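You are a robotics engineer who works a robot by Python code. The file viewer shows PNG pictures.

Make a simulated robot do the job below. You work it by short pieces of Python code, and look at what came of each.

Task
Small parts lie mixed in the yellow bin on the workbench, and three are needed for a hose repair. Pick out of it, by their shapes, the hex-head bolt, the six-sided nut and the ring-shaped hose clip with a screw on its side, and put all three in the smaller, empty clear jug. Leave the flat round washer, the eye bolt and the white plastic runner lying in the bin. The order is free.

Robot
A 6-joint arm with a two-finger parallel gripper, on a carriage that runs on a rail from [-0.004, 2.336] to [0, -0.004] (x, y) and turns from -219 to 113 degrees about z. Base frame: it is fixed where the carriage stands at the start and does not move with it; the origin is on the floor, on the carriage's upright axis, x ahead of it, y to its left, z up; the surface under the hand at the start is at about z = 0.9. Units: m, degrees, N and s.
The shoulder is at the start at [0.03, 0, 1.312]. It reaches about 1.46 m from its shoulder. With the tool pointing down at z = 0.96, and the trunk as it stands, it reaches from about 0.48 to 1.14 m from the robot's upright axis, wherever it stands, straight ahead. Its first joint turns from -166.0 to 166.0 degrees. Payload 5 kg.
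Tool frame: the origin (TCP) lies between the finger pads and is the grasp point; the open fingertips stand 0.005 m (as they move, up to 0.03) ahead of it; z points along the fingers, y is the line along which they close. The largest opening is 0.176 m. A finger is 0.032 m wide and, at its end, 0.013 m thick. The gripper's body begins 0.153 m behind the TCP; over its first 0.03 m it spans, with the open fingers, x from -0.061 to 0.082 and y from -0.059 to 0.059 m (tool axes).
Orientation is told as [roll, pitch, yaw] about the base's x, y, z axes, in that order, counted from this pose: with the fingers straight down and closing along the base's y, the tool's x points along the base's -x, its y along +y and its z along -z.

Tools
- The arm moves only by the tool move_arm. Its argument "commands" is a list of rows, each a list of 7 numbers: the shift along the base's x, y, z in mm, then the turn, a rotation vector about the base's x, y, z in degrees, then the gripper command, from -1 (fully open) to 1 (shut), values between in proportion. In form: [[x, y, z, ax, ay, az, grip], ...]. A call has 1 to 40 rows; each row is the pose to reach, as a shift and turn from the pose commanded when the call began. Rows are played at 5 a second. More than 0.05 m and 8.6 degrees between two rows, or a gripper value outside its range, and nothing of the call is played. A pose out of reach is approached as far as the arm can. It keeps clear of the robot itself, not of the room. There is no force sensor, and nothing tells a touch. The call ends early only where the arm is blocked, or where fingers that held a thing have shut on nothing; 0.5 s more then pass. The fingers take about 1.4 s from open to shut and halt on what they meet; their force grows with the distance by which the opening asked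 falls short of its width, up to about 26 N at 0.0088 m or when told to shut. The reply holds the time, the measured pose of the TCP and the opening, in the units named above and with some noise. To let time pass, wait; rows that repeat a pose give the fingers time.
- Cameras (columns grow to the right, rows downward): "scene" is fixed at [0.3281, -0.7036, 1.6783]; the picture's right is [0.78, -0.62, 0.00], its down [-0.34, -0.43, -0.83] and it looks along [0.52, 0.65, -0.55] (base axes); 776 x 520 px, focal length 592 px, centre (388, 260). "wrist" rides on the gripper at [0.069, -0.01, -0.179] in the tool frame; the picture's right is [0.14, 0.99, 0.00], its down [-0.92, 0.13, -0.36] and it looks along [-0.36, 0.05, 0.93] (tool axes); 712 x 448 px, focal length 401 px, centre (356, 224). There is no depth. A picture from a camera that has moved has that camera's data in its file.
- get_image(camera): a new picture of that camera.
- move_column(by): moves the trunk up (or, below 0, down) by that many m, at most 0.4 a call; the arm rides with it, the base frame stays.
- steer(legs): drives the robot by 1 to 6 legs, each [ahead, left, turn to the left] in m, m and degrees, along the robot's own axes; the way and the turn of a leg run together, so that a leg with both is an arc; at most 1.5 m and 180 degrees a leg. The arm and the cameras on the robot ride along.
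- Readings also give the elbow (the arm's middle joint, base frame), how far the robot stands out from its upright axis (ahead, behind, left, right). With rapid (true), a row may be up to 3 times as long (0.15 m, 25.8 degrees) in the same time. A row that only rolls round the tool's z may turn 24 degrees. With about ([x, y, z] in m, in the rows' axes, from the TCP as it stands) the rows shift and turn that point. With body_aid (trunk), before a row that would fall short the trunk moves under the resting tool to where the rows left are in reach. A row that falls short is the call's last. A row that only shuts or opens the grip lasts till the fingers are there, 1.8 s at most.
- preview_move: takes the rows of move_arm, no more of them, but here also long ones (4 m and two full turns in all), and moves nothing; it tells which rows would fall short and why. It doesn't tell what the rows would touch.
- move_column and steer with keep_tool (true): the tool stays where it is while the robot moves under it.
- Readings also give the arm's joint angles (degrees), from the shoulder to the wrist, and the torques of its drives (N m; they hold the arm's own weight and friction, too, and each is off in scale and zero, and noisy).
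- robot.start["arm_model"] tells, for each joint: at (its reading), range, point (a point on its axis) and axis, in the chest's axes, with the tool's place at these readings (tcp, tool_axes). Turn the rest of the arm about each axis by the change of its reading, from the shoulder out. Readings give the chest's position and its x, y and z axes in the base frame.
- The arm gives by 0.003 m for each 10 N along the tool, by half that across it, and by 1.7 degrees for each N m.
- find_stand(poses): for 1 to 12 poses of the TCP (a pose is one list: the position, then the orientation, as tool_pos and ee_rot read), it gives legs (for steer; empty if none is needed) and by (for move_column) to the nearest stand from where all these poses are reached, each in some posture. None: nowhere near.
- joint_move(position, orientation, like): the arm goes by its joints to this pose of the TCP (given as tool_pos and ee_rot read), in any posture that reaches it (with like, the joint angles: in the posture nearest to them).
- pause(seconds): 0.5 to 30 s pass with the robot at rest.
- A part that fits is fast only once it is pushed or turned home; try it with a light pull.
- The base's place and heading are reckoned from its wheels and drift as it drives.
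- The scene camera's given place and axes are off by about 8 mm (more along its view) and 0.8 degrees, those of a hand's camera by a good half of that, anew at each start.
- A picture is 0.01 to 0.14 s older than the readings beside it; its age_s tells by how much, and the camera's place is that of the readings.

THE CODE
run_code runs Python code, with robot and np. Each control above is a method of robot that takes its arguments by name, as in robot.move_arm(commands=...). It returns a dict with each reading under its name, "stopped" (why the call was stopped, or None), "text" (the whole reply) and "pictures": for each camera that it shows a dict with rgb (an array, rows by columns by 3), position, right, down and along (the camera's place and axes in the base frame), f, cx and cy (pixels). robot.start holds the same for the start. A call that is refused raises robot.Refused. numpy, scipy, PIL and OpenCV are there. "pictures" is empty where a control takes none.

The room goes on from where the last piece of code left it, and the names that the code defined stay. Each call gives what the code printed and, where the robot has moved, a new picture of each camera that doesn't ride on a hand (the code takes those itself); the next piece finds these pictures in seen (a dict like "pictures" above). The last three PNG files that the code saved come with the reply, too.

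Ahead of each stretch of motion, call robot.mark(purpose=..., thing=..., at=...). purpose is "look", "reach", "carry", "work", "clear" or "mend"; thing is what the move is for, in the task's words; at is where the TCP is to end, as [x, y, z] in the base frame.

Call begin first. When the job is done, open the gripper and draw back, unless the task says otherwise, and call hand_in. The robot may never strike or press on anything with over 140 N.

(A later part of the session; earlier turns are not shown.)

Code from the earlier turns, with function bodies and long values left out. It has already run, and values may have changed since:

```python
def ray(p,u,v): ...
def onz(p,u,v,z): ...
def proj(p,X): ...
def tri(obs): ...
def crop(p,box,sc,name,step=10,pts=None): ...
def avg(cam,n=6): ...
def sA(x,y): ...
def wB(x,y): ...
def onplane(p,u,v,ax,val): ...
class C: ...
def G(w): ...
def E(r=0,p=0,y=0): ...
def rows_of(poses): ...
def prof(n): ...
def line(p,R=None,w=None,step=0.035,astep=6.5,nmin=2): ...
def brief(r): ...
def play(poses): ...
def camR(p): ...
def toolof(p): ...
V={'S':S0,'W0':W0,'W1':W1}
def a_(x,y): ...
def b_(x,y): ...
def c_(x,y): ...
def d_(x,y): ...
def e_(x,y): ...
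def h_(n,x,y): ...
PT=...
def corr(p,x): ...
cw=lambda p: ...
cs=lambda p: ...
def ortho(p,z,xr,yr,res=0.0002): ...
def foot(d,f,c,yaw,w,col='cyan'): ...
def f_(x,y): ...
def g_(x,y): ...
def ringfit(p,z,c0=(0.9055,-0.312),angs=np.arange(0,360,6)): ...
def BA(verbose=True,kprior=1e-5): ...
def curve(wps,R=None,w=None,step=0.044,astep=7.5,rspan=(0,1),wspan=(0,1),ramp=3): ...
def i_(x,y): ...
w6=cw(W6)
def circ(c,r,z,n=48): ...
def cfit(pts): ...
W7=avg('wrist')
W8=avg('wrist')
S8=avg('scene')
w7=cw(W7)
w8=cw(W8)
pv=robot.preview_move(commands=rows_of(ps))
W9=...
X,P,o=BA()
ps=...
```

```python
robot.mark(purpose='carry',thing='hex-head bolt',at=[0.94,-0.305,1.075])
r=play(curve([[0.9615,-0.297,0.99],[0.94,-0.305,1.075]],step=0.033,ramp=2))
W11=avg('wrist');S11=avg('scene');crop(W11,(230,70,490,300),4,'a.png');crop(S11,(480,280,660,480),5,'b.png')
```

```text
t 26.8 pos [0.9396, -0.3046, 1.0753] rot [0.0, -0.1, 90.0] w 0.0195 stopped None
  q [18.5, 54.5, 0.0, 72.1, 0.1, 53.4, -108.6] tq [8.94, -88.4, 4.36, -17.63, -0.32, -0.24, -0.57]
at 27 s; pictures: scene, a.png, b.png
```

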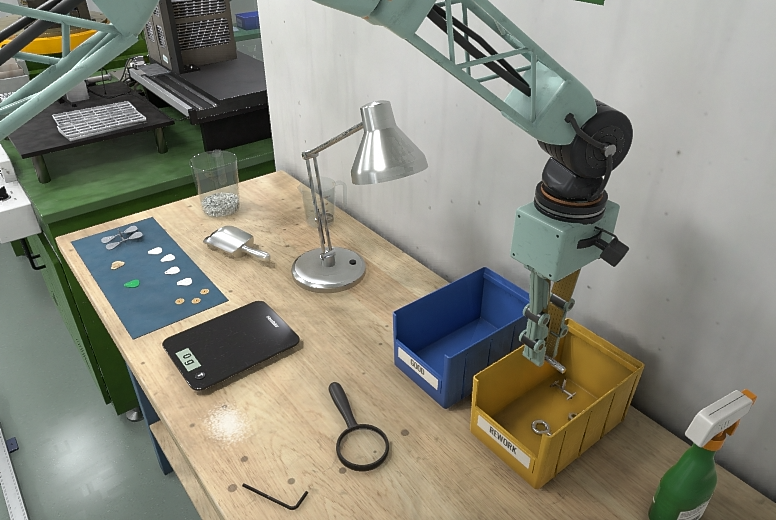

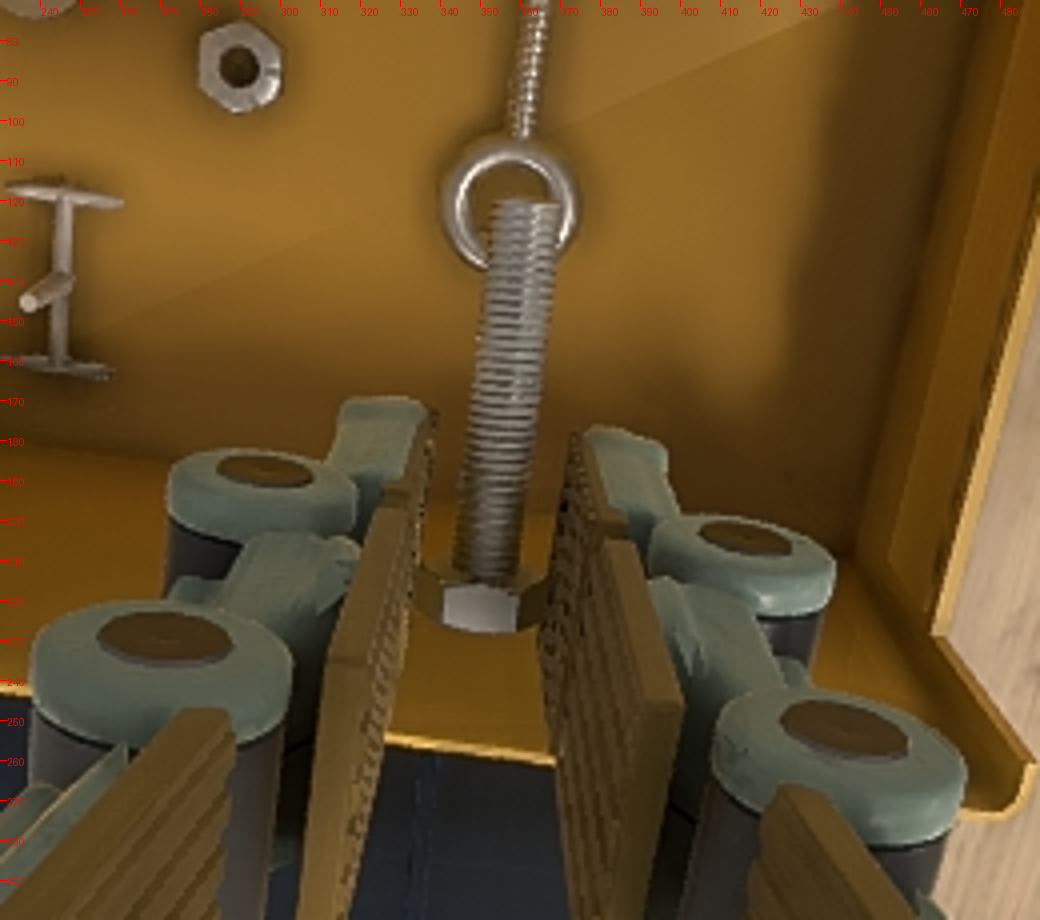

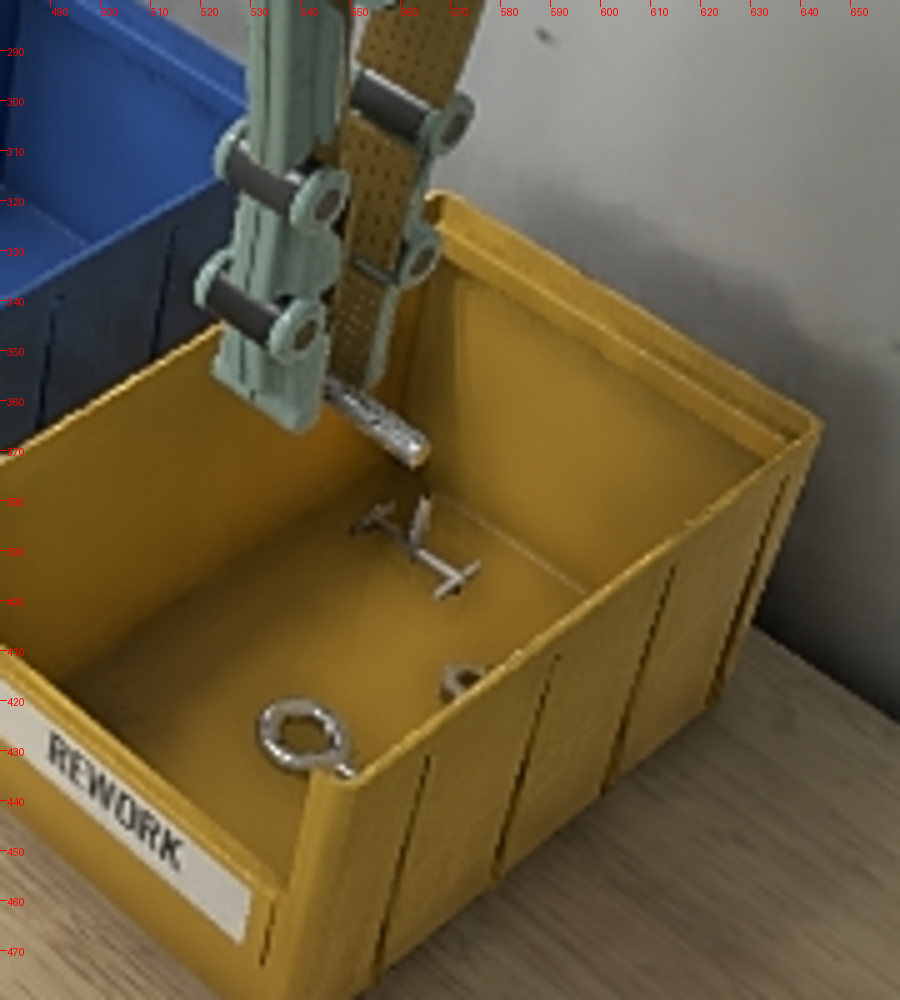

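```python
ps=curve([[0.80,-0.265,1.11],[0.69,-0.08,1.11],[0.69,0.17,1.11],[0.78,0.39,1.11],[0.90,0.475,1.11],[1.027,0.475,1.095]],E(0,-20,-8),rspan=(0.02,0.9))
pv=robot.preview_move(commands=rows_of(ps));print(len(ps),pv['text'])
if 'every row' in pv['text']:
    robot.mark(purpose='carry',thing='hex-head bolt',at=[1.027,0.475,1.095])
    r=play(ps)
    W12=avg('wrist');S12=avg('scene')
    crop(W12,(230,20,490,280),4,'a.png',pts=proj(cw(W12),circ([1.0285,0.4751],0.0449,1.005)))
    crop(S12,(260,110,380,250),7,'b.png')
```

```text
29 every row is in reach
t 33.0 pos [1.0257, 0.4754, 1.0942] rot [0.2, -19.9, -7.9] w 0.0195 stopped None
  q [-29.1, 59.4, 0.0, 60.8, -16.8, 44.9, 47.4] tq [7.38, -92.04, 5.06, -22.09, -1.33, -0.31, -0.3]
at 33 s; pictures: scene, a.png, b.png
```

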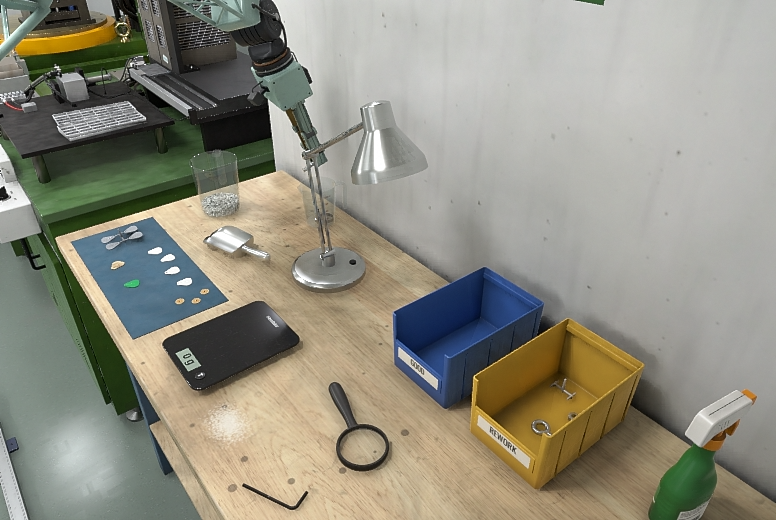

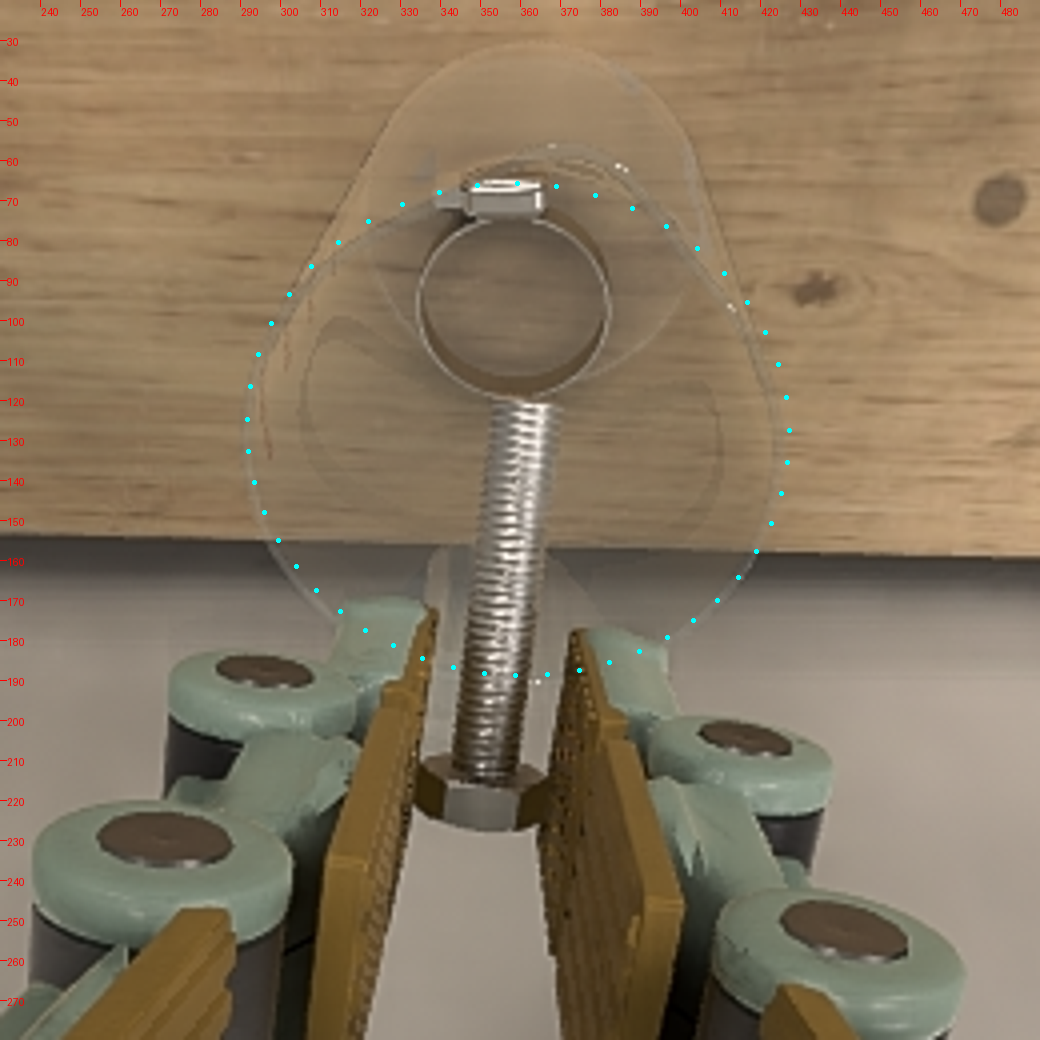

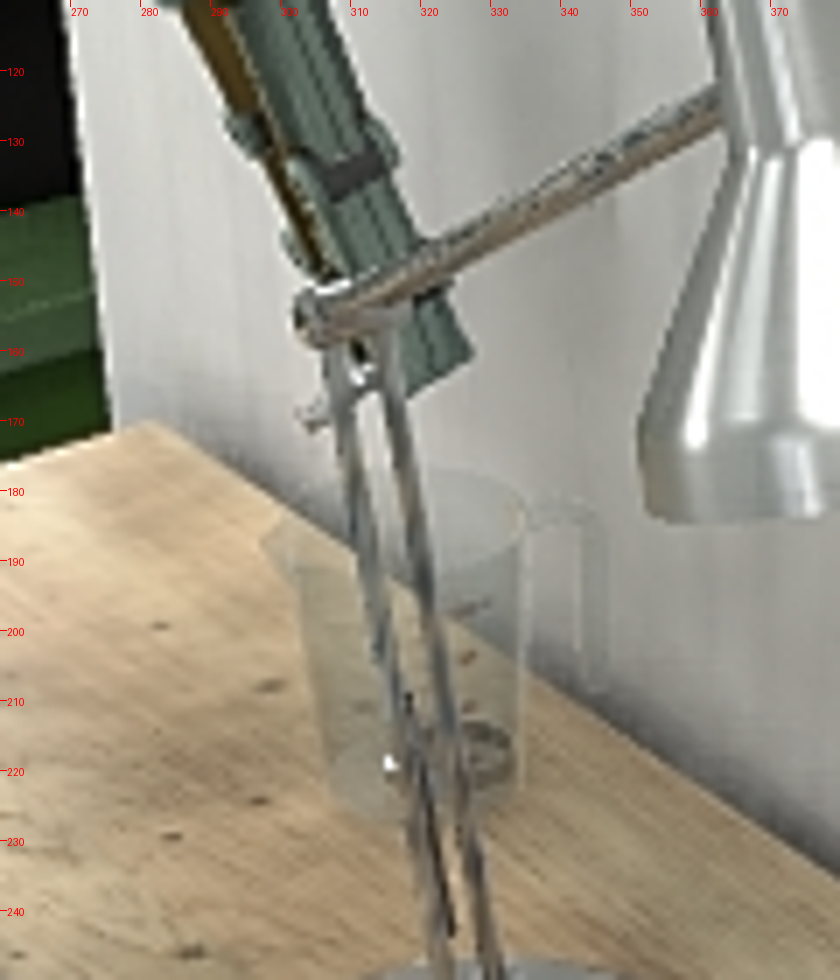

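```python
robot.mark(purpose='carry',thing='hex-head bolt',at=[1.030,0.474,1.018])
r=play(curve([[1.030,0.474,1.018]],step=0.026,ramp=2))
W13=avg('wrist');crop(W13,(230,40,490,300),4,'a.png')
robot.mark(purpose='clear',thing='hex-head bolt',at=[1.030,0.474,1.018])
r=play([(C.p,C.R,0.027)])
W14=avg('wrist');S14=avg('scene')
crop(W14,(230,40,490,300),4,'b.png');crop(S14,(260,110,380,250),7,'c.png')
```

```text
t 34.5 pos [1.0278, 0.4748, 1.0188] rot [0.1, -19.9, -7.9] w 0.0195 stopped None
  q [-28.9, 63.4, 0.0, 61.4, -18.4, 40.5, 49.3] tq [8.88, -90.7, 4.47, -16.48, -1.03, -0.77, -0.42]
t 35.2 pos [1.0295, 0.4748, 1.0176] rot [0.1, -19.9, -7.9] w 0.027 stopped None
  q [-28.9, 63.5, 0.0, 61.3, -18.3, 40.6, 49.2] tq [6.72, -92.72, 3.27, -17.63, -1.12, -0.63, -0.29]
at 35 s; pictures: scene, a.png, b.png, c.png
```

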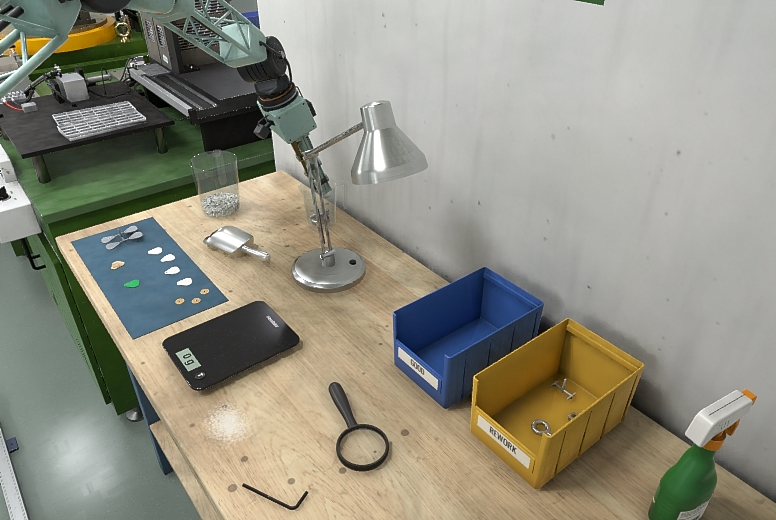

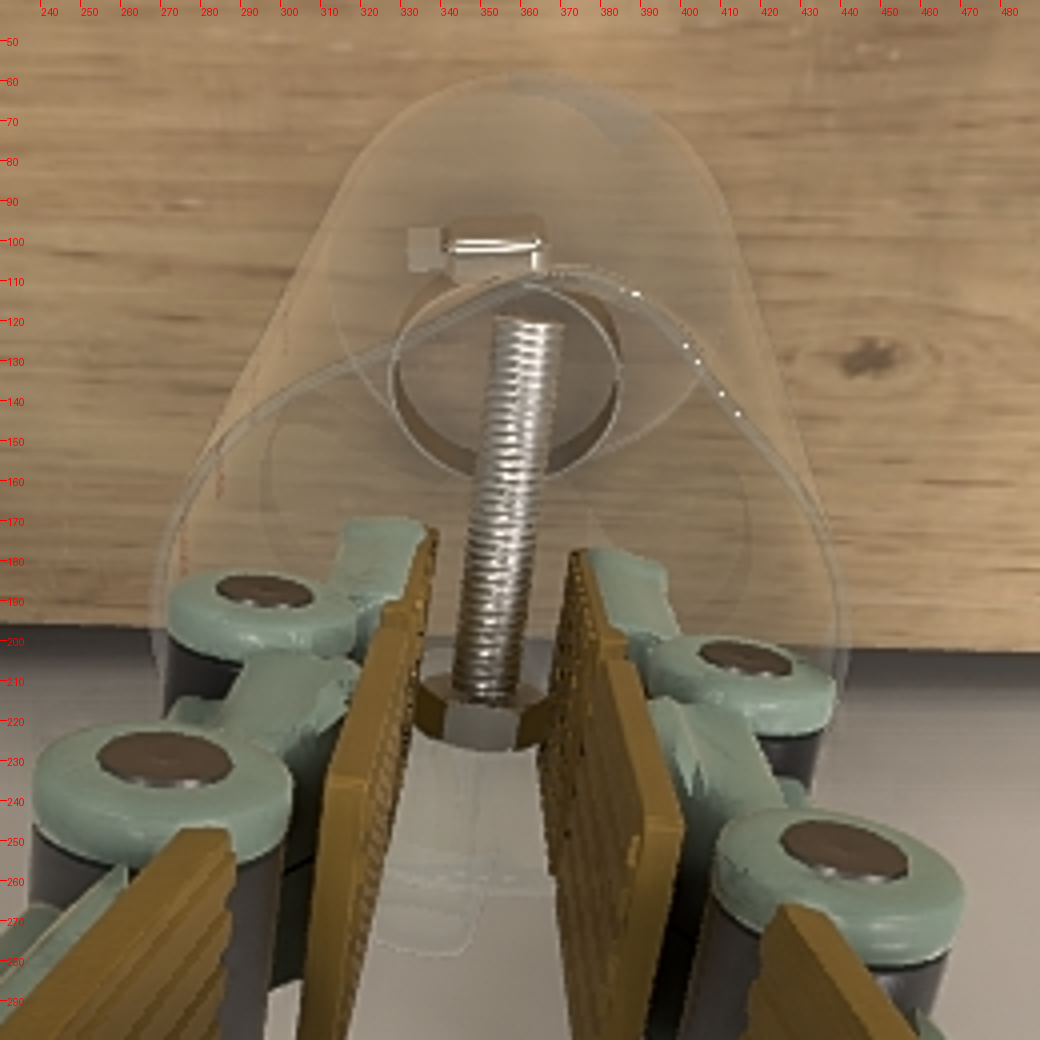

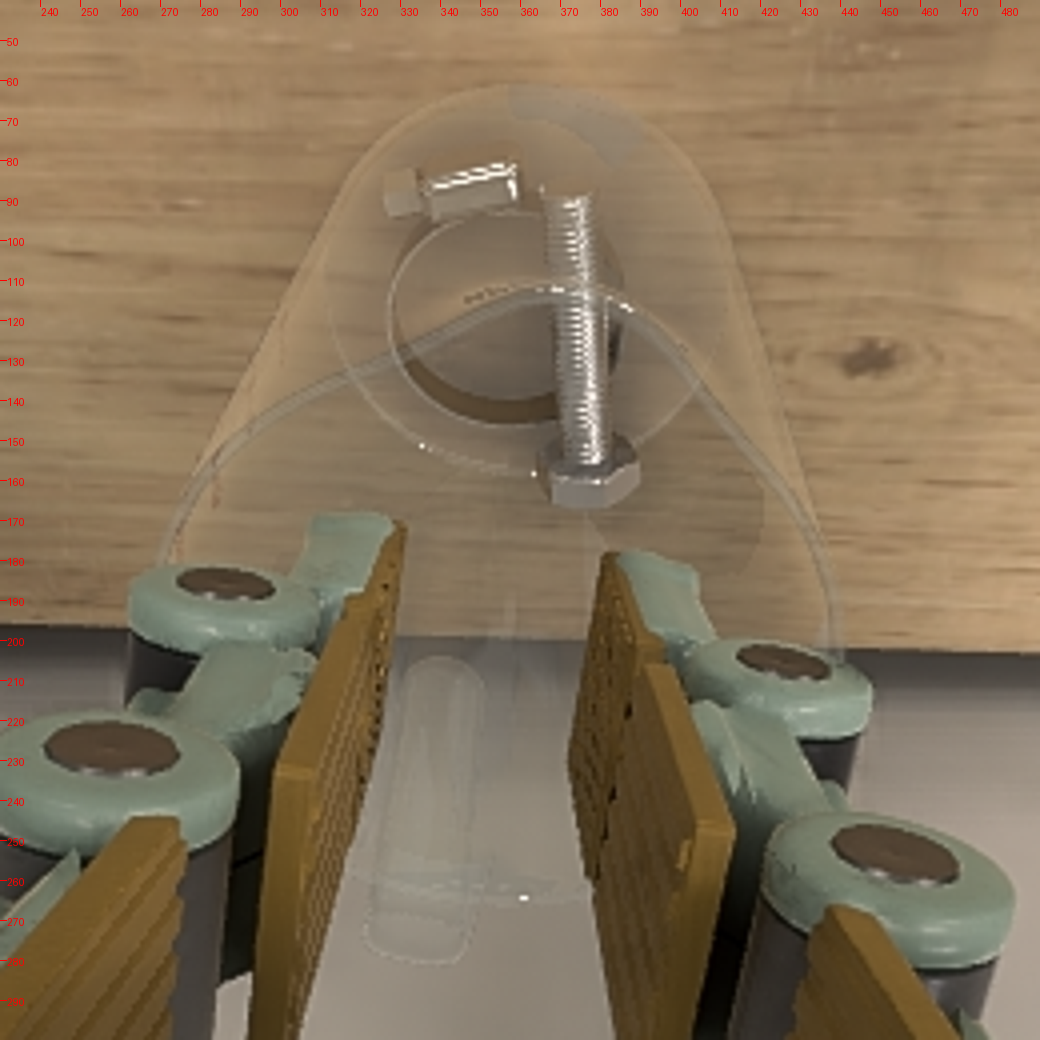

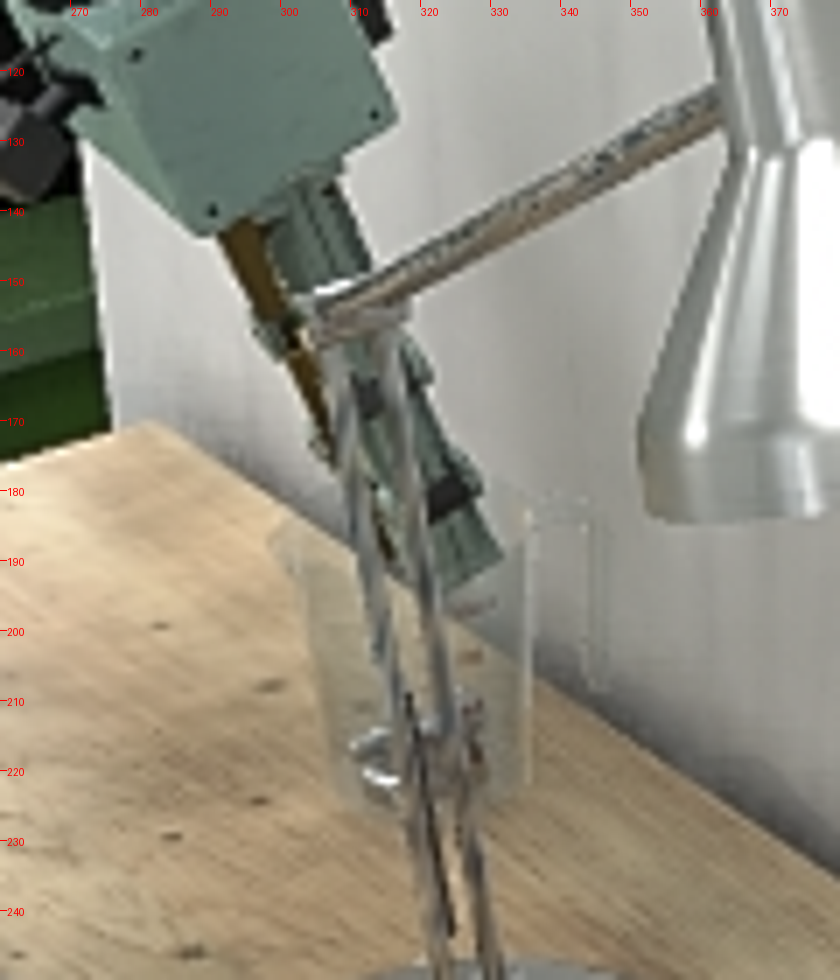

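```python
robot.mark(purpose='clear',thing='hex-head bolt',at=[1.016,0.475,1.07])
r=play(curve([[1.016,0.475,1.07]],step=0.035,ramp=1.5))
ps=curve([[0.90,0.47,1.10],[0.77,0.385,1.10],[0.69,0.17,1.10],[0.69,-0.08,1.10],[0.80,-0.285,1.10],[0.95,-0.348,1.08],[1.0015,-0.3525,1.01],[1.0015,-0.3525,0.9345]],E(0,0,90),rspan=(0.05,0.78),ramp=4)
pv=robot.preview_move(commands=rows_of(ps));print(len(ps),pv['text'])
for q in ps[-9:]: print(q[0])
if 'every row' in pv['text']:
    robot.mark(purpose='reach',thing='six-sided nut',at=[1.0015,-0.3525,0.9345])
    r=play(ps)
    W15=avg('wrist')
    crop(W15,(0,0,712,448),2,'a.png',step=50)
```

```text
t 36.2 pos [1.0156, 0.4753, 1.0696] rot [0.1, -19.9, -7.9] w 0.0272 stopped None
  q [-29.4, 59.7, 0.0, 63.4, -17.9, 42.2, 49.0] tq [9.26, -91.56, 3.51, -19.79, -1.2, -0.68, -0.42]
34 every row is in reach
[ 0.8433 -0.3118  1.0978]
[ 0.8823 -0.3289  1.0936]
[ 0.9224 -0.3423  1.087 ]
[ 0.962  -0.3493  1.0735]
[ 0.9905 -0.3517  1.042 ]
[ 1.0015 -0.3525  1.0023]
[ 1.0015 -0.3525  0.9666]
[ 1.0015 -0.3525  0.9429]
[ 1.0015 -0.3525  0.9345]
t 43.5 pos [1.0004, -0.3518, 0.9354] rot [0.2, 0.1, 89.7] w 0.0272 stopped None
  q [19.9, 69.0, 0.0, 56.2, 0.0, 54.9, -109.7] tq [7.47, -91.24, 5.19, -15.18, -0.62, 0.15, -0.31]
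at 44 s; pictures: scene, a.png
```

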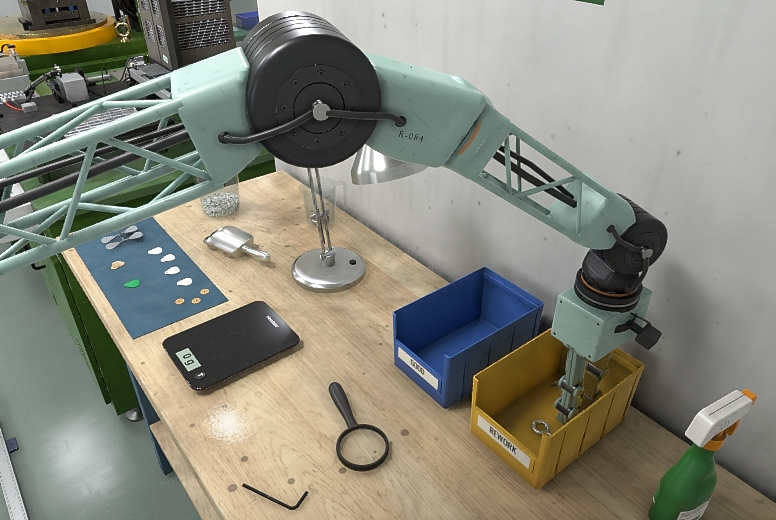

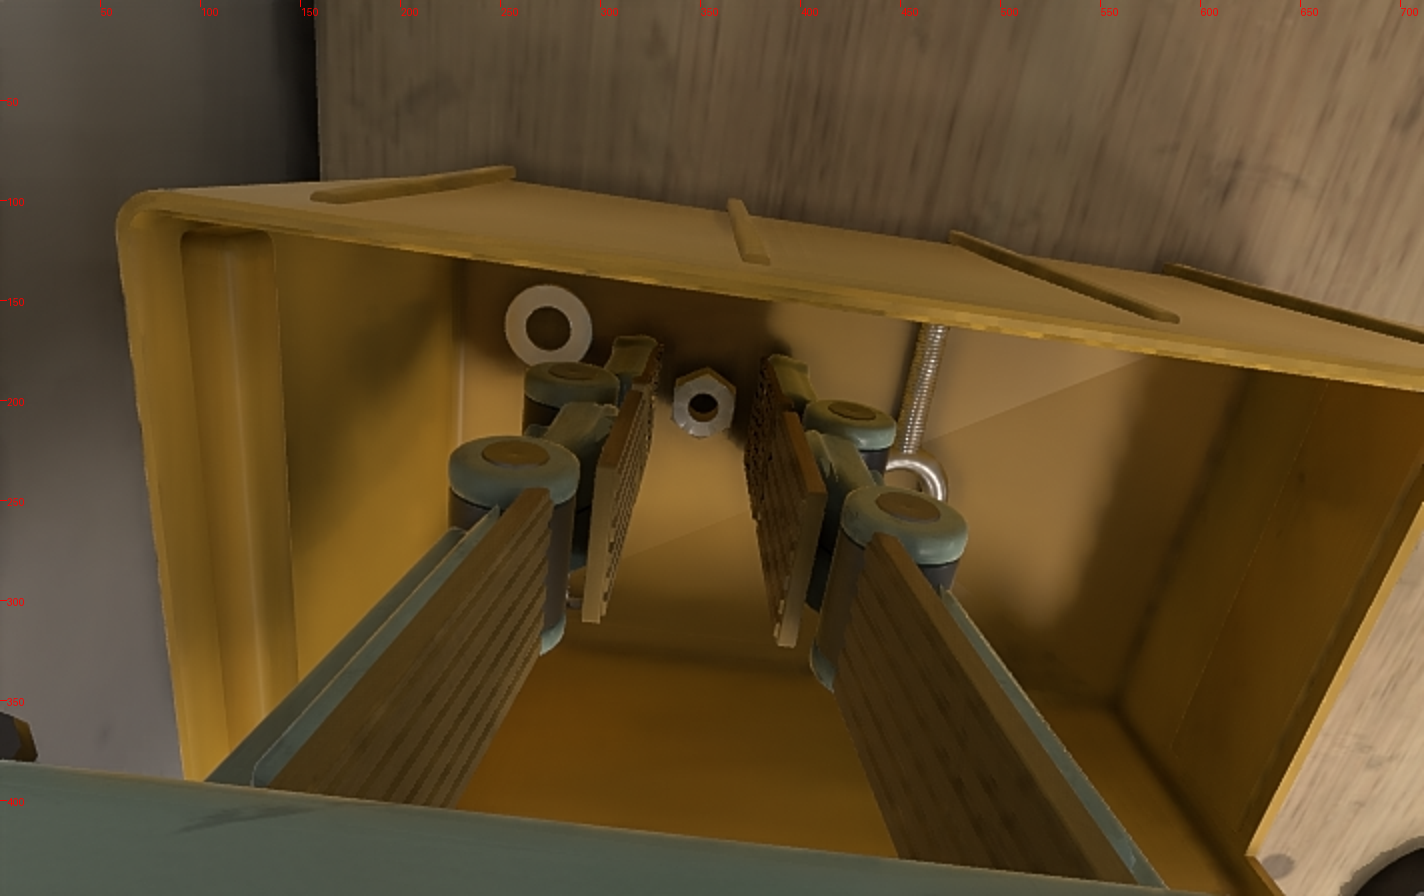

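```python
r=play([(C.p,C.R,0.0)])
W16=avg('wrist');crop(W16,(280,130,430,270),6,'a.png')
if 0.012<r['grip_width']<0.021:
    robot.mark(purpose='carry',thing='six-sided nut',at=[0.97,-0.348,1.07])
    r=play(curve([[1.0,-0.3525,0.985],[0.97,-0.348,1.07]],step=0.033,ramp=2))
    W17=avg('wrist');S17=avg('scene');crop(W17,(280,130,430,270),6,'b.png');crop(S17,(480,280,660,480),5,'c.png')
```

```text
t 44.3 pos [1.0003, -0.3517, 0.9349] rot [0.0, 0.0, 89.9] w 0.016 stopped None
  q [19.9, 69.0, 0.0, 56.4, 0.0, 54.7, -110.0] tq [5.62, -94.28, 7.08, -15.66, -0.73, 0.04, -0.18]
t 46.1 pos [0.9691, -0.3484, 1.0695] rot [0.1, 0.0, 89.9] w 0.016 stopped None
  q [20.3, 58.7, 0.0, 63.1, 0.0, 58.3, -110.3] tq [5.86, -90.34, 5.89, -16.53, -0.85, -0.24, -0.28]
at 46 s; pictures: scene, a.png, b.png, c.png
```

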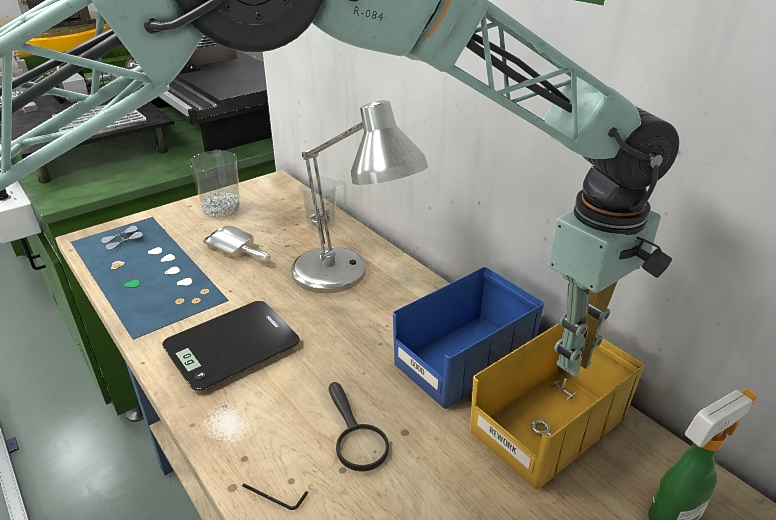

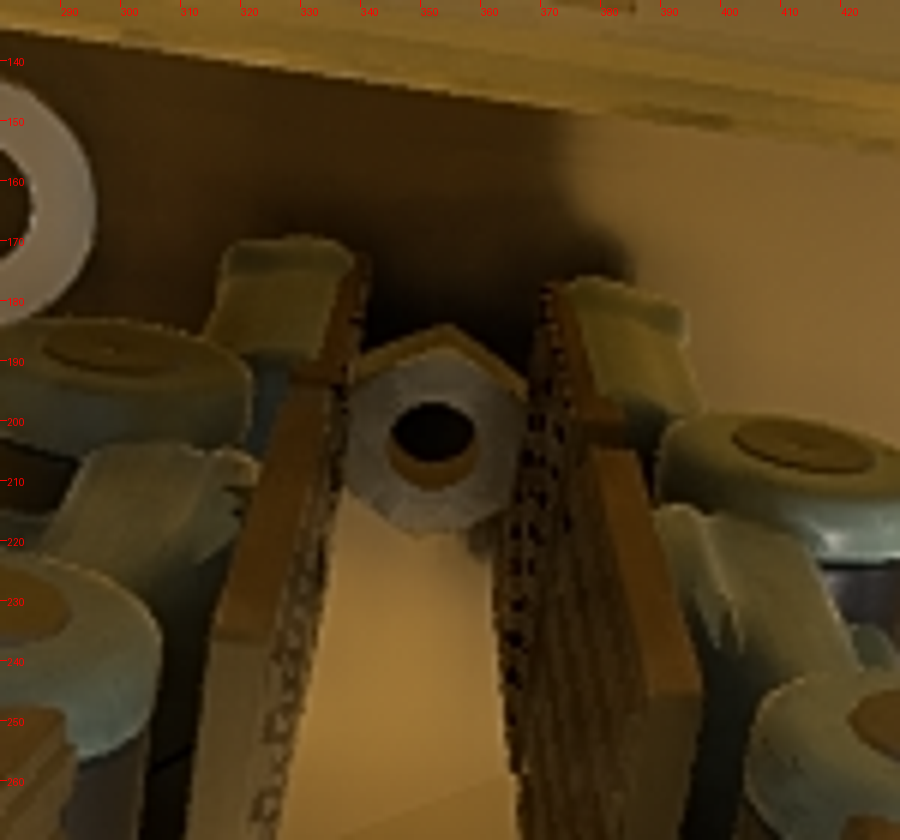

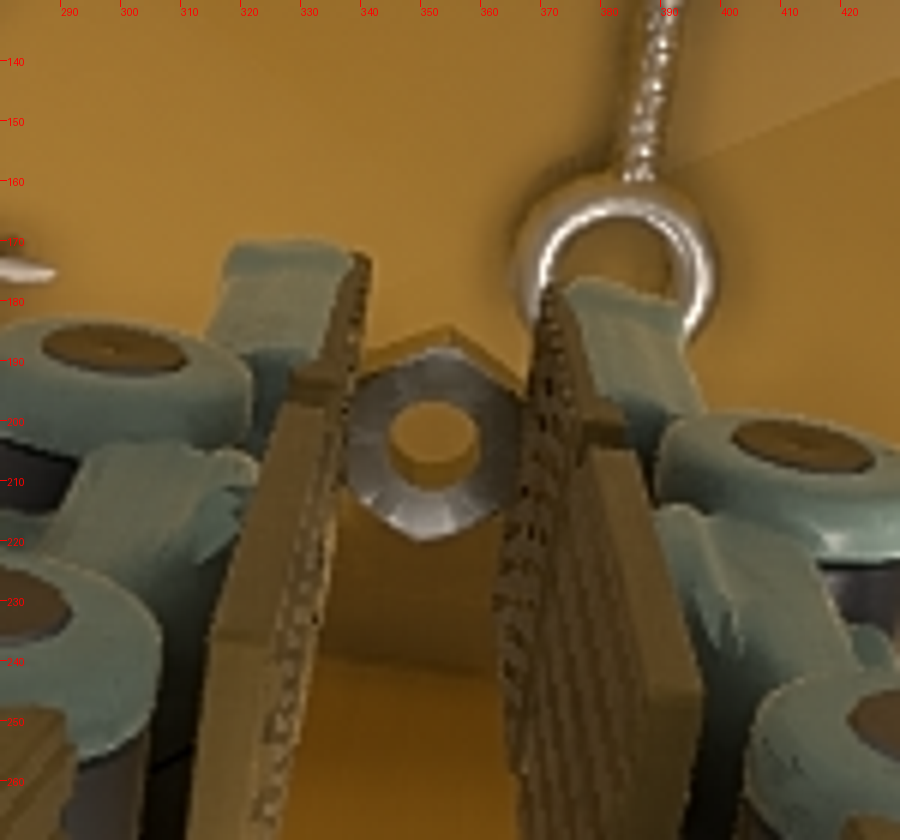

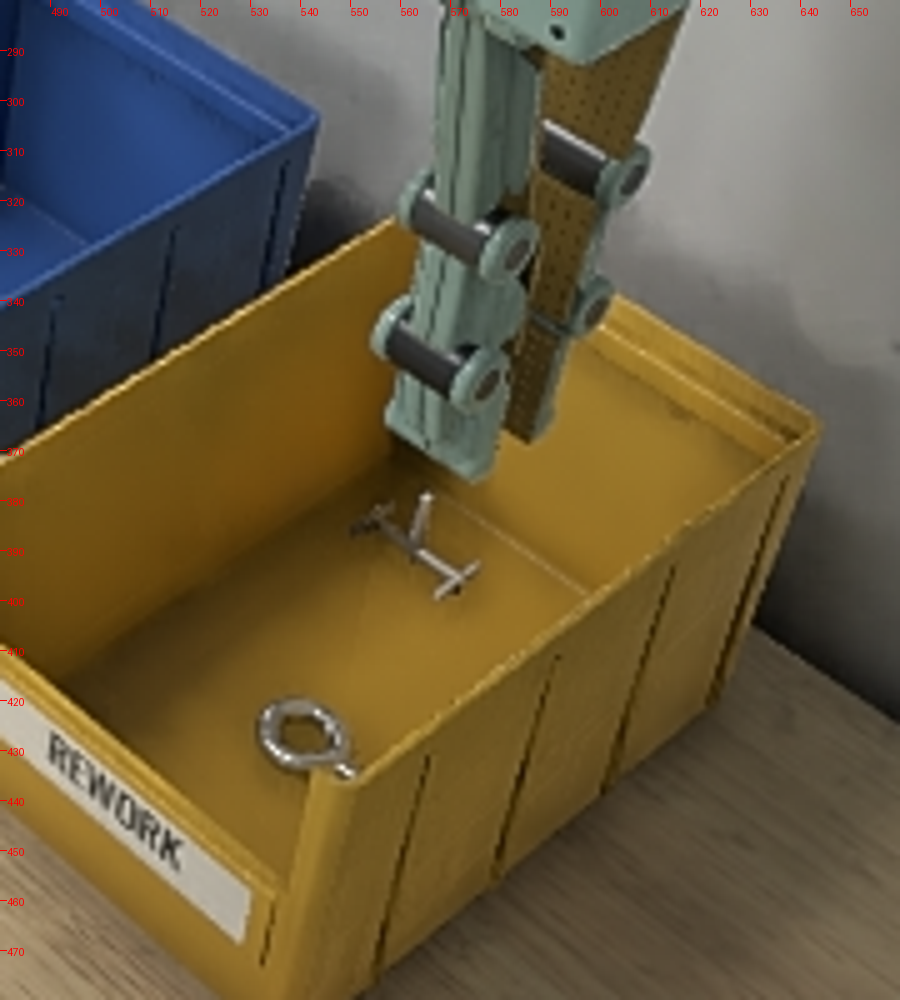

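```python
crop(W17,(0,0,712,448),2,'c.png',step=50)
print('rim now',cfit([onz(cw(W14),230+u/4,40+v/4,1.005) for u,v in[(160,550),(200,462),(843,630),(812,505),(524,905),(345,885)]]))
ps=curve([[0.81,-0.28,1.10],[0.69,-0.08,1.10],[0.69,0.17,1.10],[0.78,0.39,1.10],[0.90,0.47,1.10],[1.0,0.4735,1.09],[1.0275,0.4735,1.058],[1.0275,0.4735,1.012]],E(0,-8,-8),rspan=(0.02,0.85),ramp=4)
pv=robot.preview_move(commands=rows_of(ps));print(len(ps),pv['text'])
if 'every row' in pv['text']:
    robot.mark(purpose='carry',thing='six-sided nut',at=[1.0275,0.4735,1.012])
    r=play(ps)
    W18=avg('wrist');crop(W18,(230,60,490,320),4,'a.png')
```

```text
rim now [1.0326 0.4742 0.0461]
32 every row is in reach
t 52.9 pos [1.0271, 0.4745, 1.0125] rot [0.0, -8.2, -7.9] w 0.016 stopped None
  q [-26.9, 68.8, 0.0, 46.8, -5.6, 57.9, 37.6] tq [9.43, -95.44, 5.52, -19.54, -0.98, -0.04, -0.5]
at 53 s; pictures: scene, c.png, a.png
```

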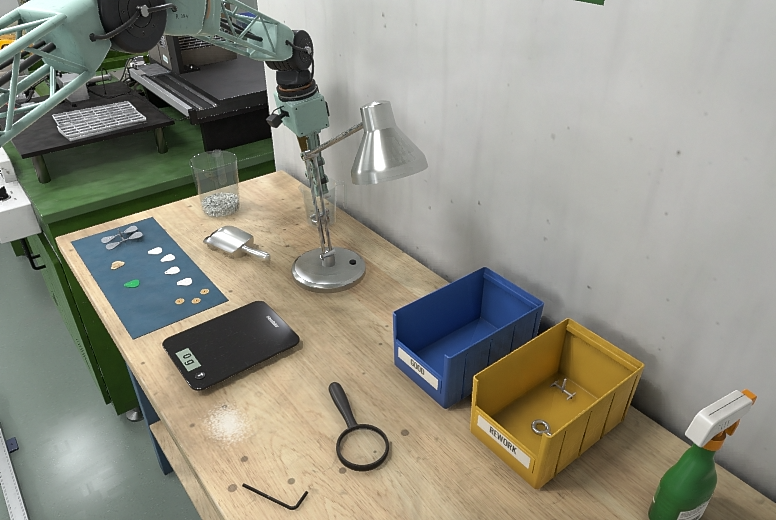

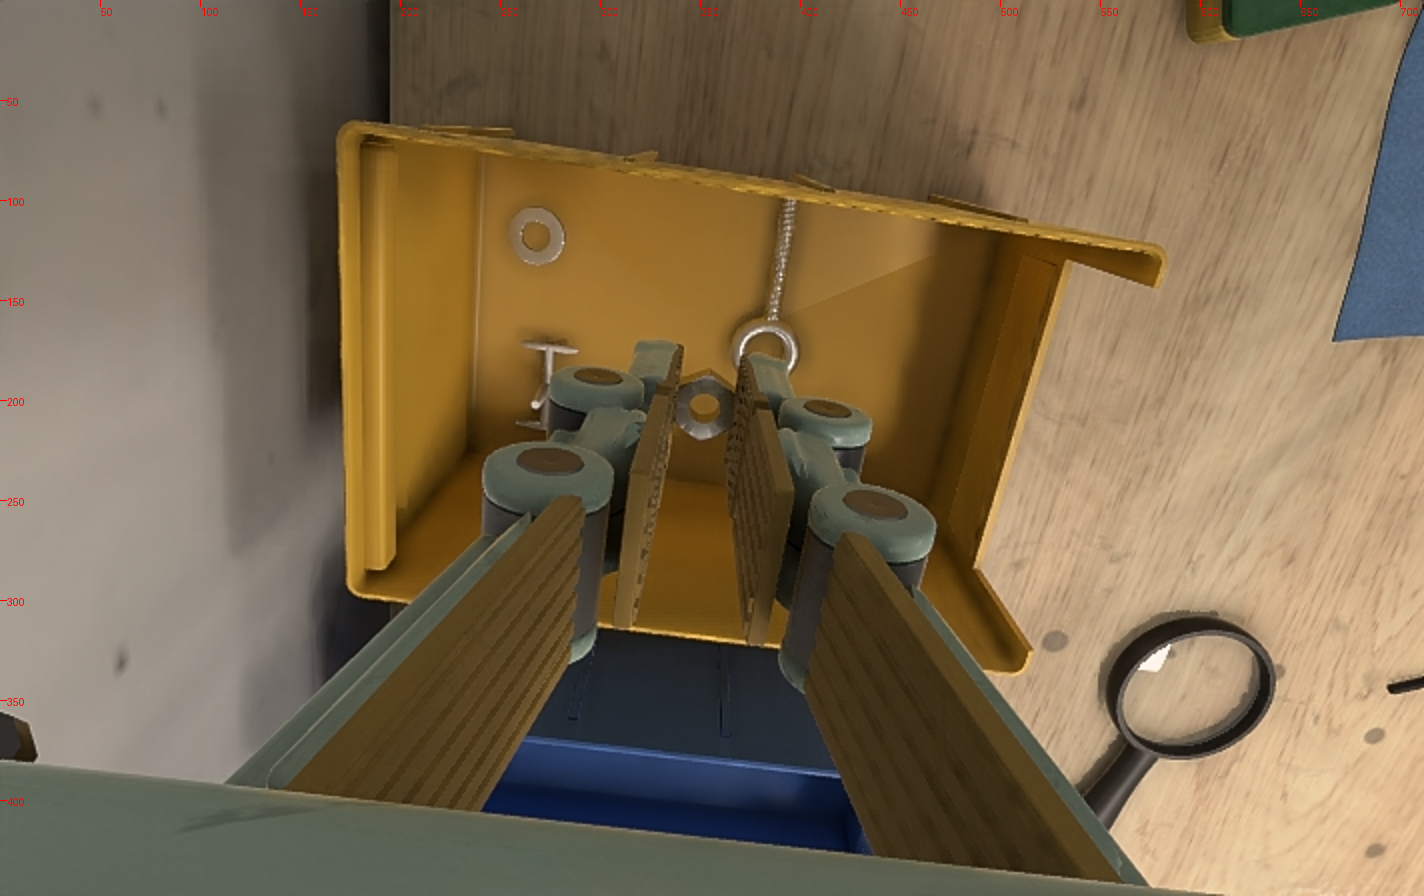

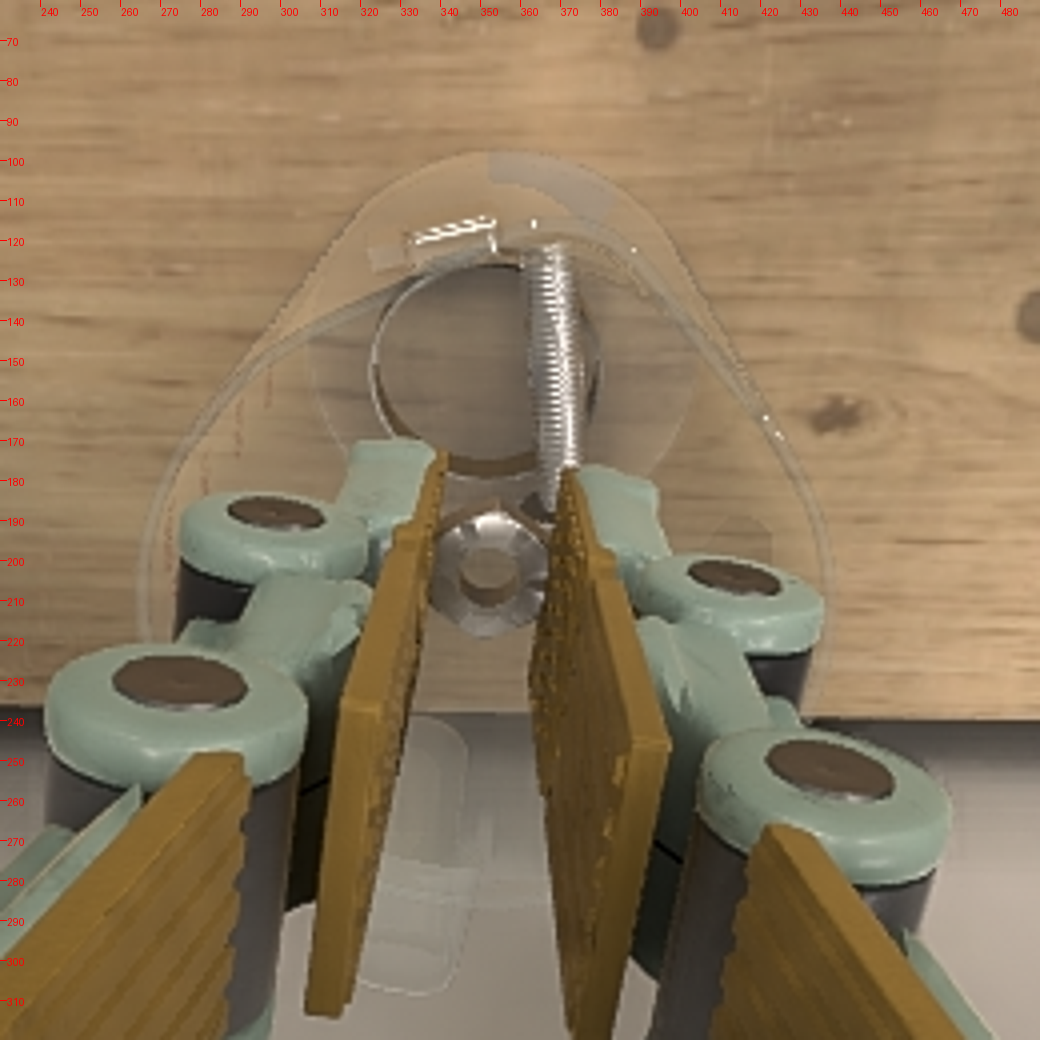

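```python
robot.mark(purpose='clear',thing='six-sided nut',at=[1.02,0.4745,1.075])
r=play([(C.p,C.R,0.026)])
W19=avg('wrist');crop(W19,(280,80,440,240),6,'a.png')
r=play(curve([[1.02,0.4745,1.075]],step=0.035,ramp=1.5))
W20=avg('wrist');crop(W20,(280,70,440,230),6,'b.png')
```

```text
t 53.4 pos [1.0272, 0.4741, 1.0116] rot [0.0, -8.2, -7.9] w 0.0255 stopped None
  q [-26.9, 68.8, 0.0, 47.0, -5.6, 57.6, 37.6] tq [6.6, -97.07, 7.34, -20.16, -0.9, -0.32, -0.73]
t 54.6 pos [1.0186, 0.4765, 1.0754] rot [0.0, -8.2, -7.9] w 0.0255 stopped None
  q [-27.1, 65.0, 0.0, 47.8, -5.2, 60.6, 37.3] tq [7.42, -97.96, 5.75, -19.95, -0.76, -0.54, -0.5]
at 55 s; pictures: scene, a.png, b.png
```

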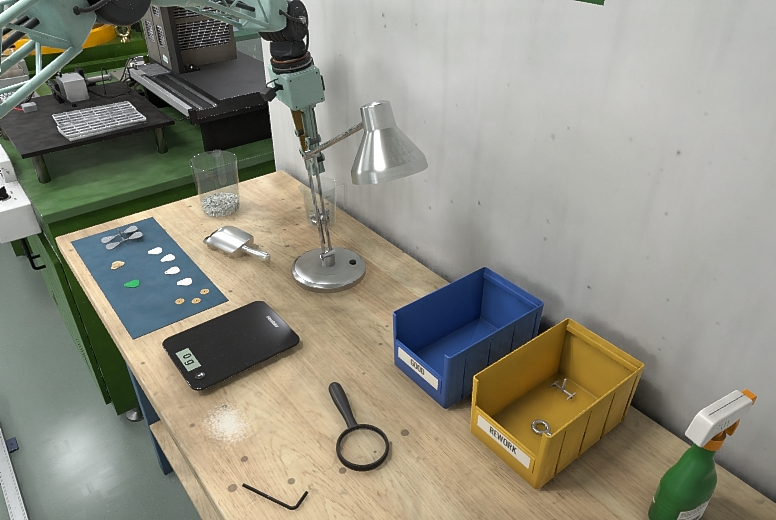

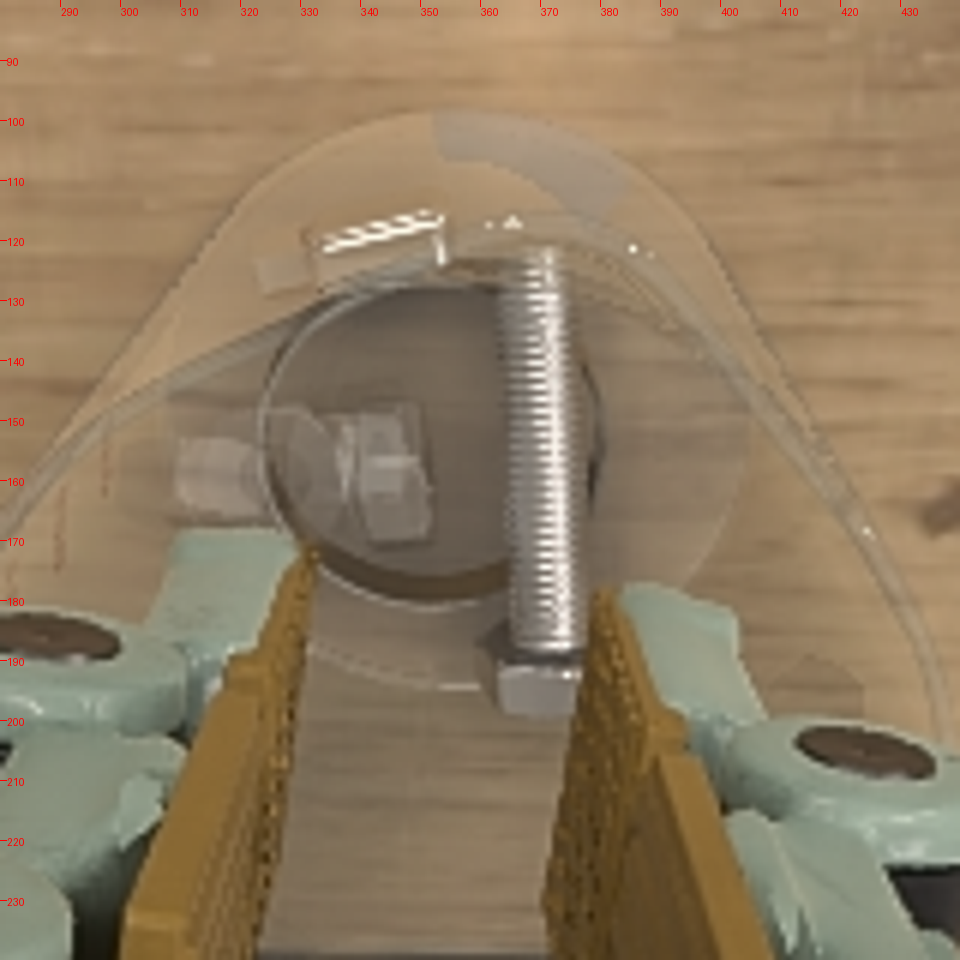

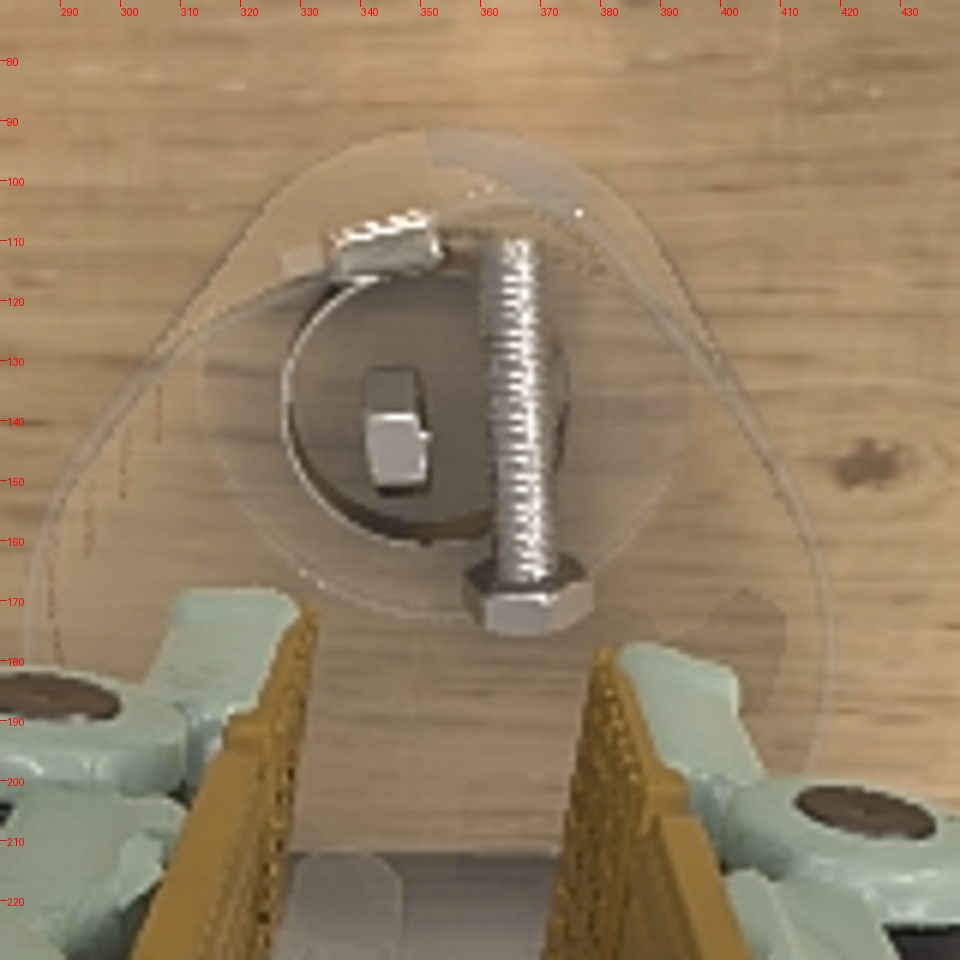

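```python
robot.mark(purpose='clear',thing='smaller clear jug',at=[0.84,0.51,1.21])
r=play(curve([[0.84,0.51,1.21]],w=0.176,wspan=(0.3,1),step=0.038))
W21=avg('wrist');S21=avg('scene')
crop(W21,(0,0,712,448),2,'a.png',step=50)
crop(S21,(0,0,776,520),2,'b.png',step=50)
```

```text
t 56.8 pos [0.8409, 0.5116, 1.2099] rot [-0.2, -8.2, -7.8] w 0.1761 stopped None
  q [-34.2, 45.2, 0.0, 75.1, -7.0, 53.7, 45.8] tq [6.21, -81.44, 5.84, -17.29, -0.77, -0.15, -0.73]
at 57 s; pictures: scene, a.png, b.png
```

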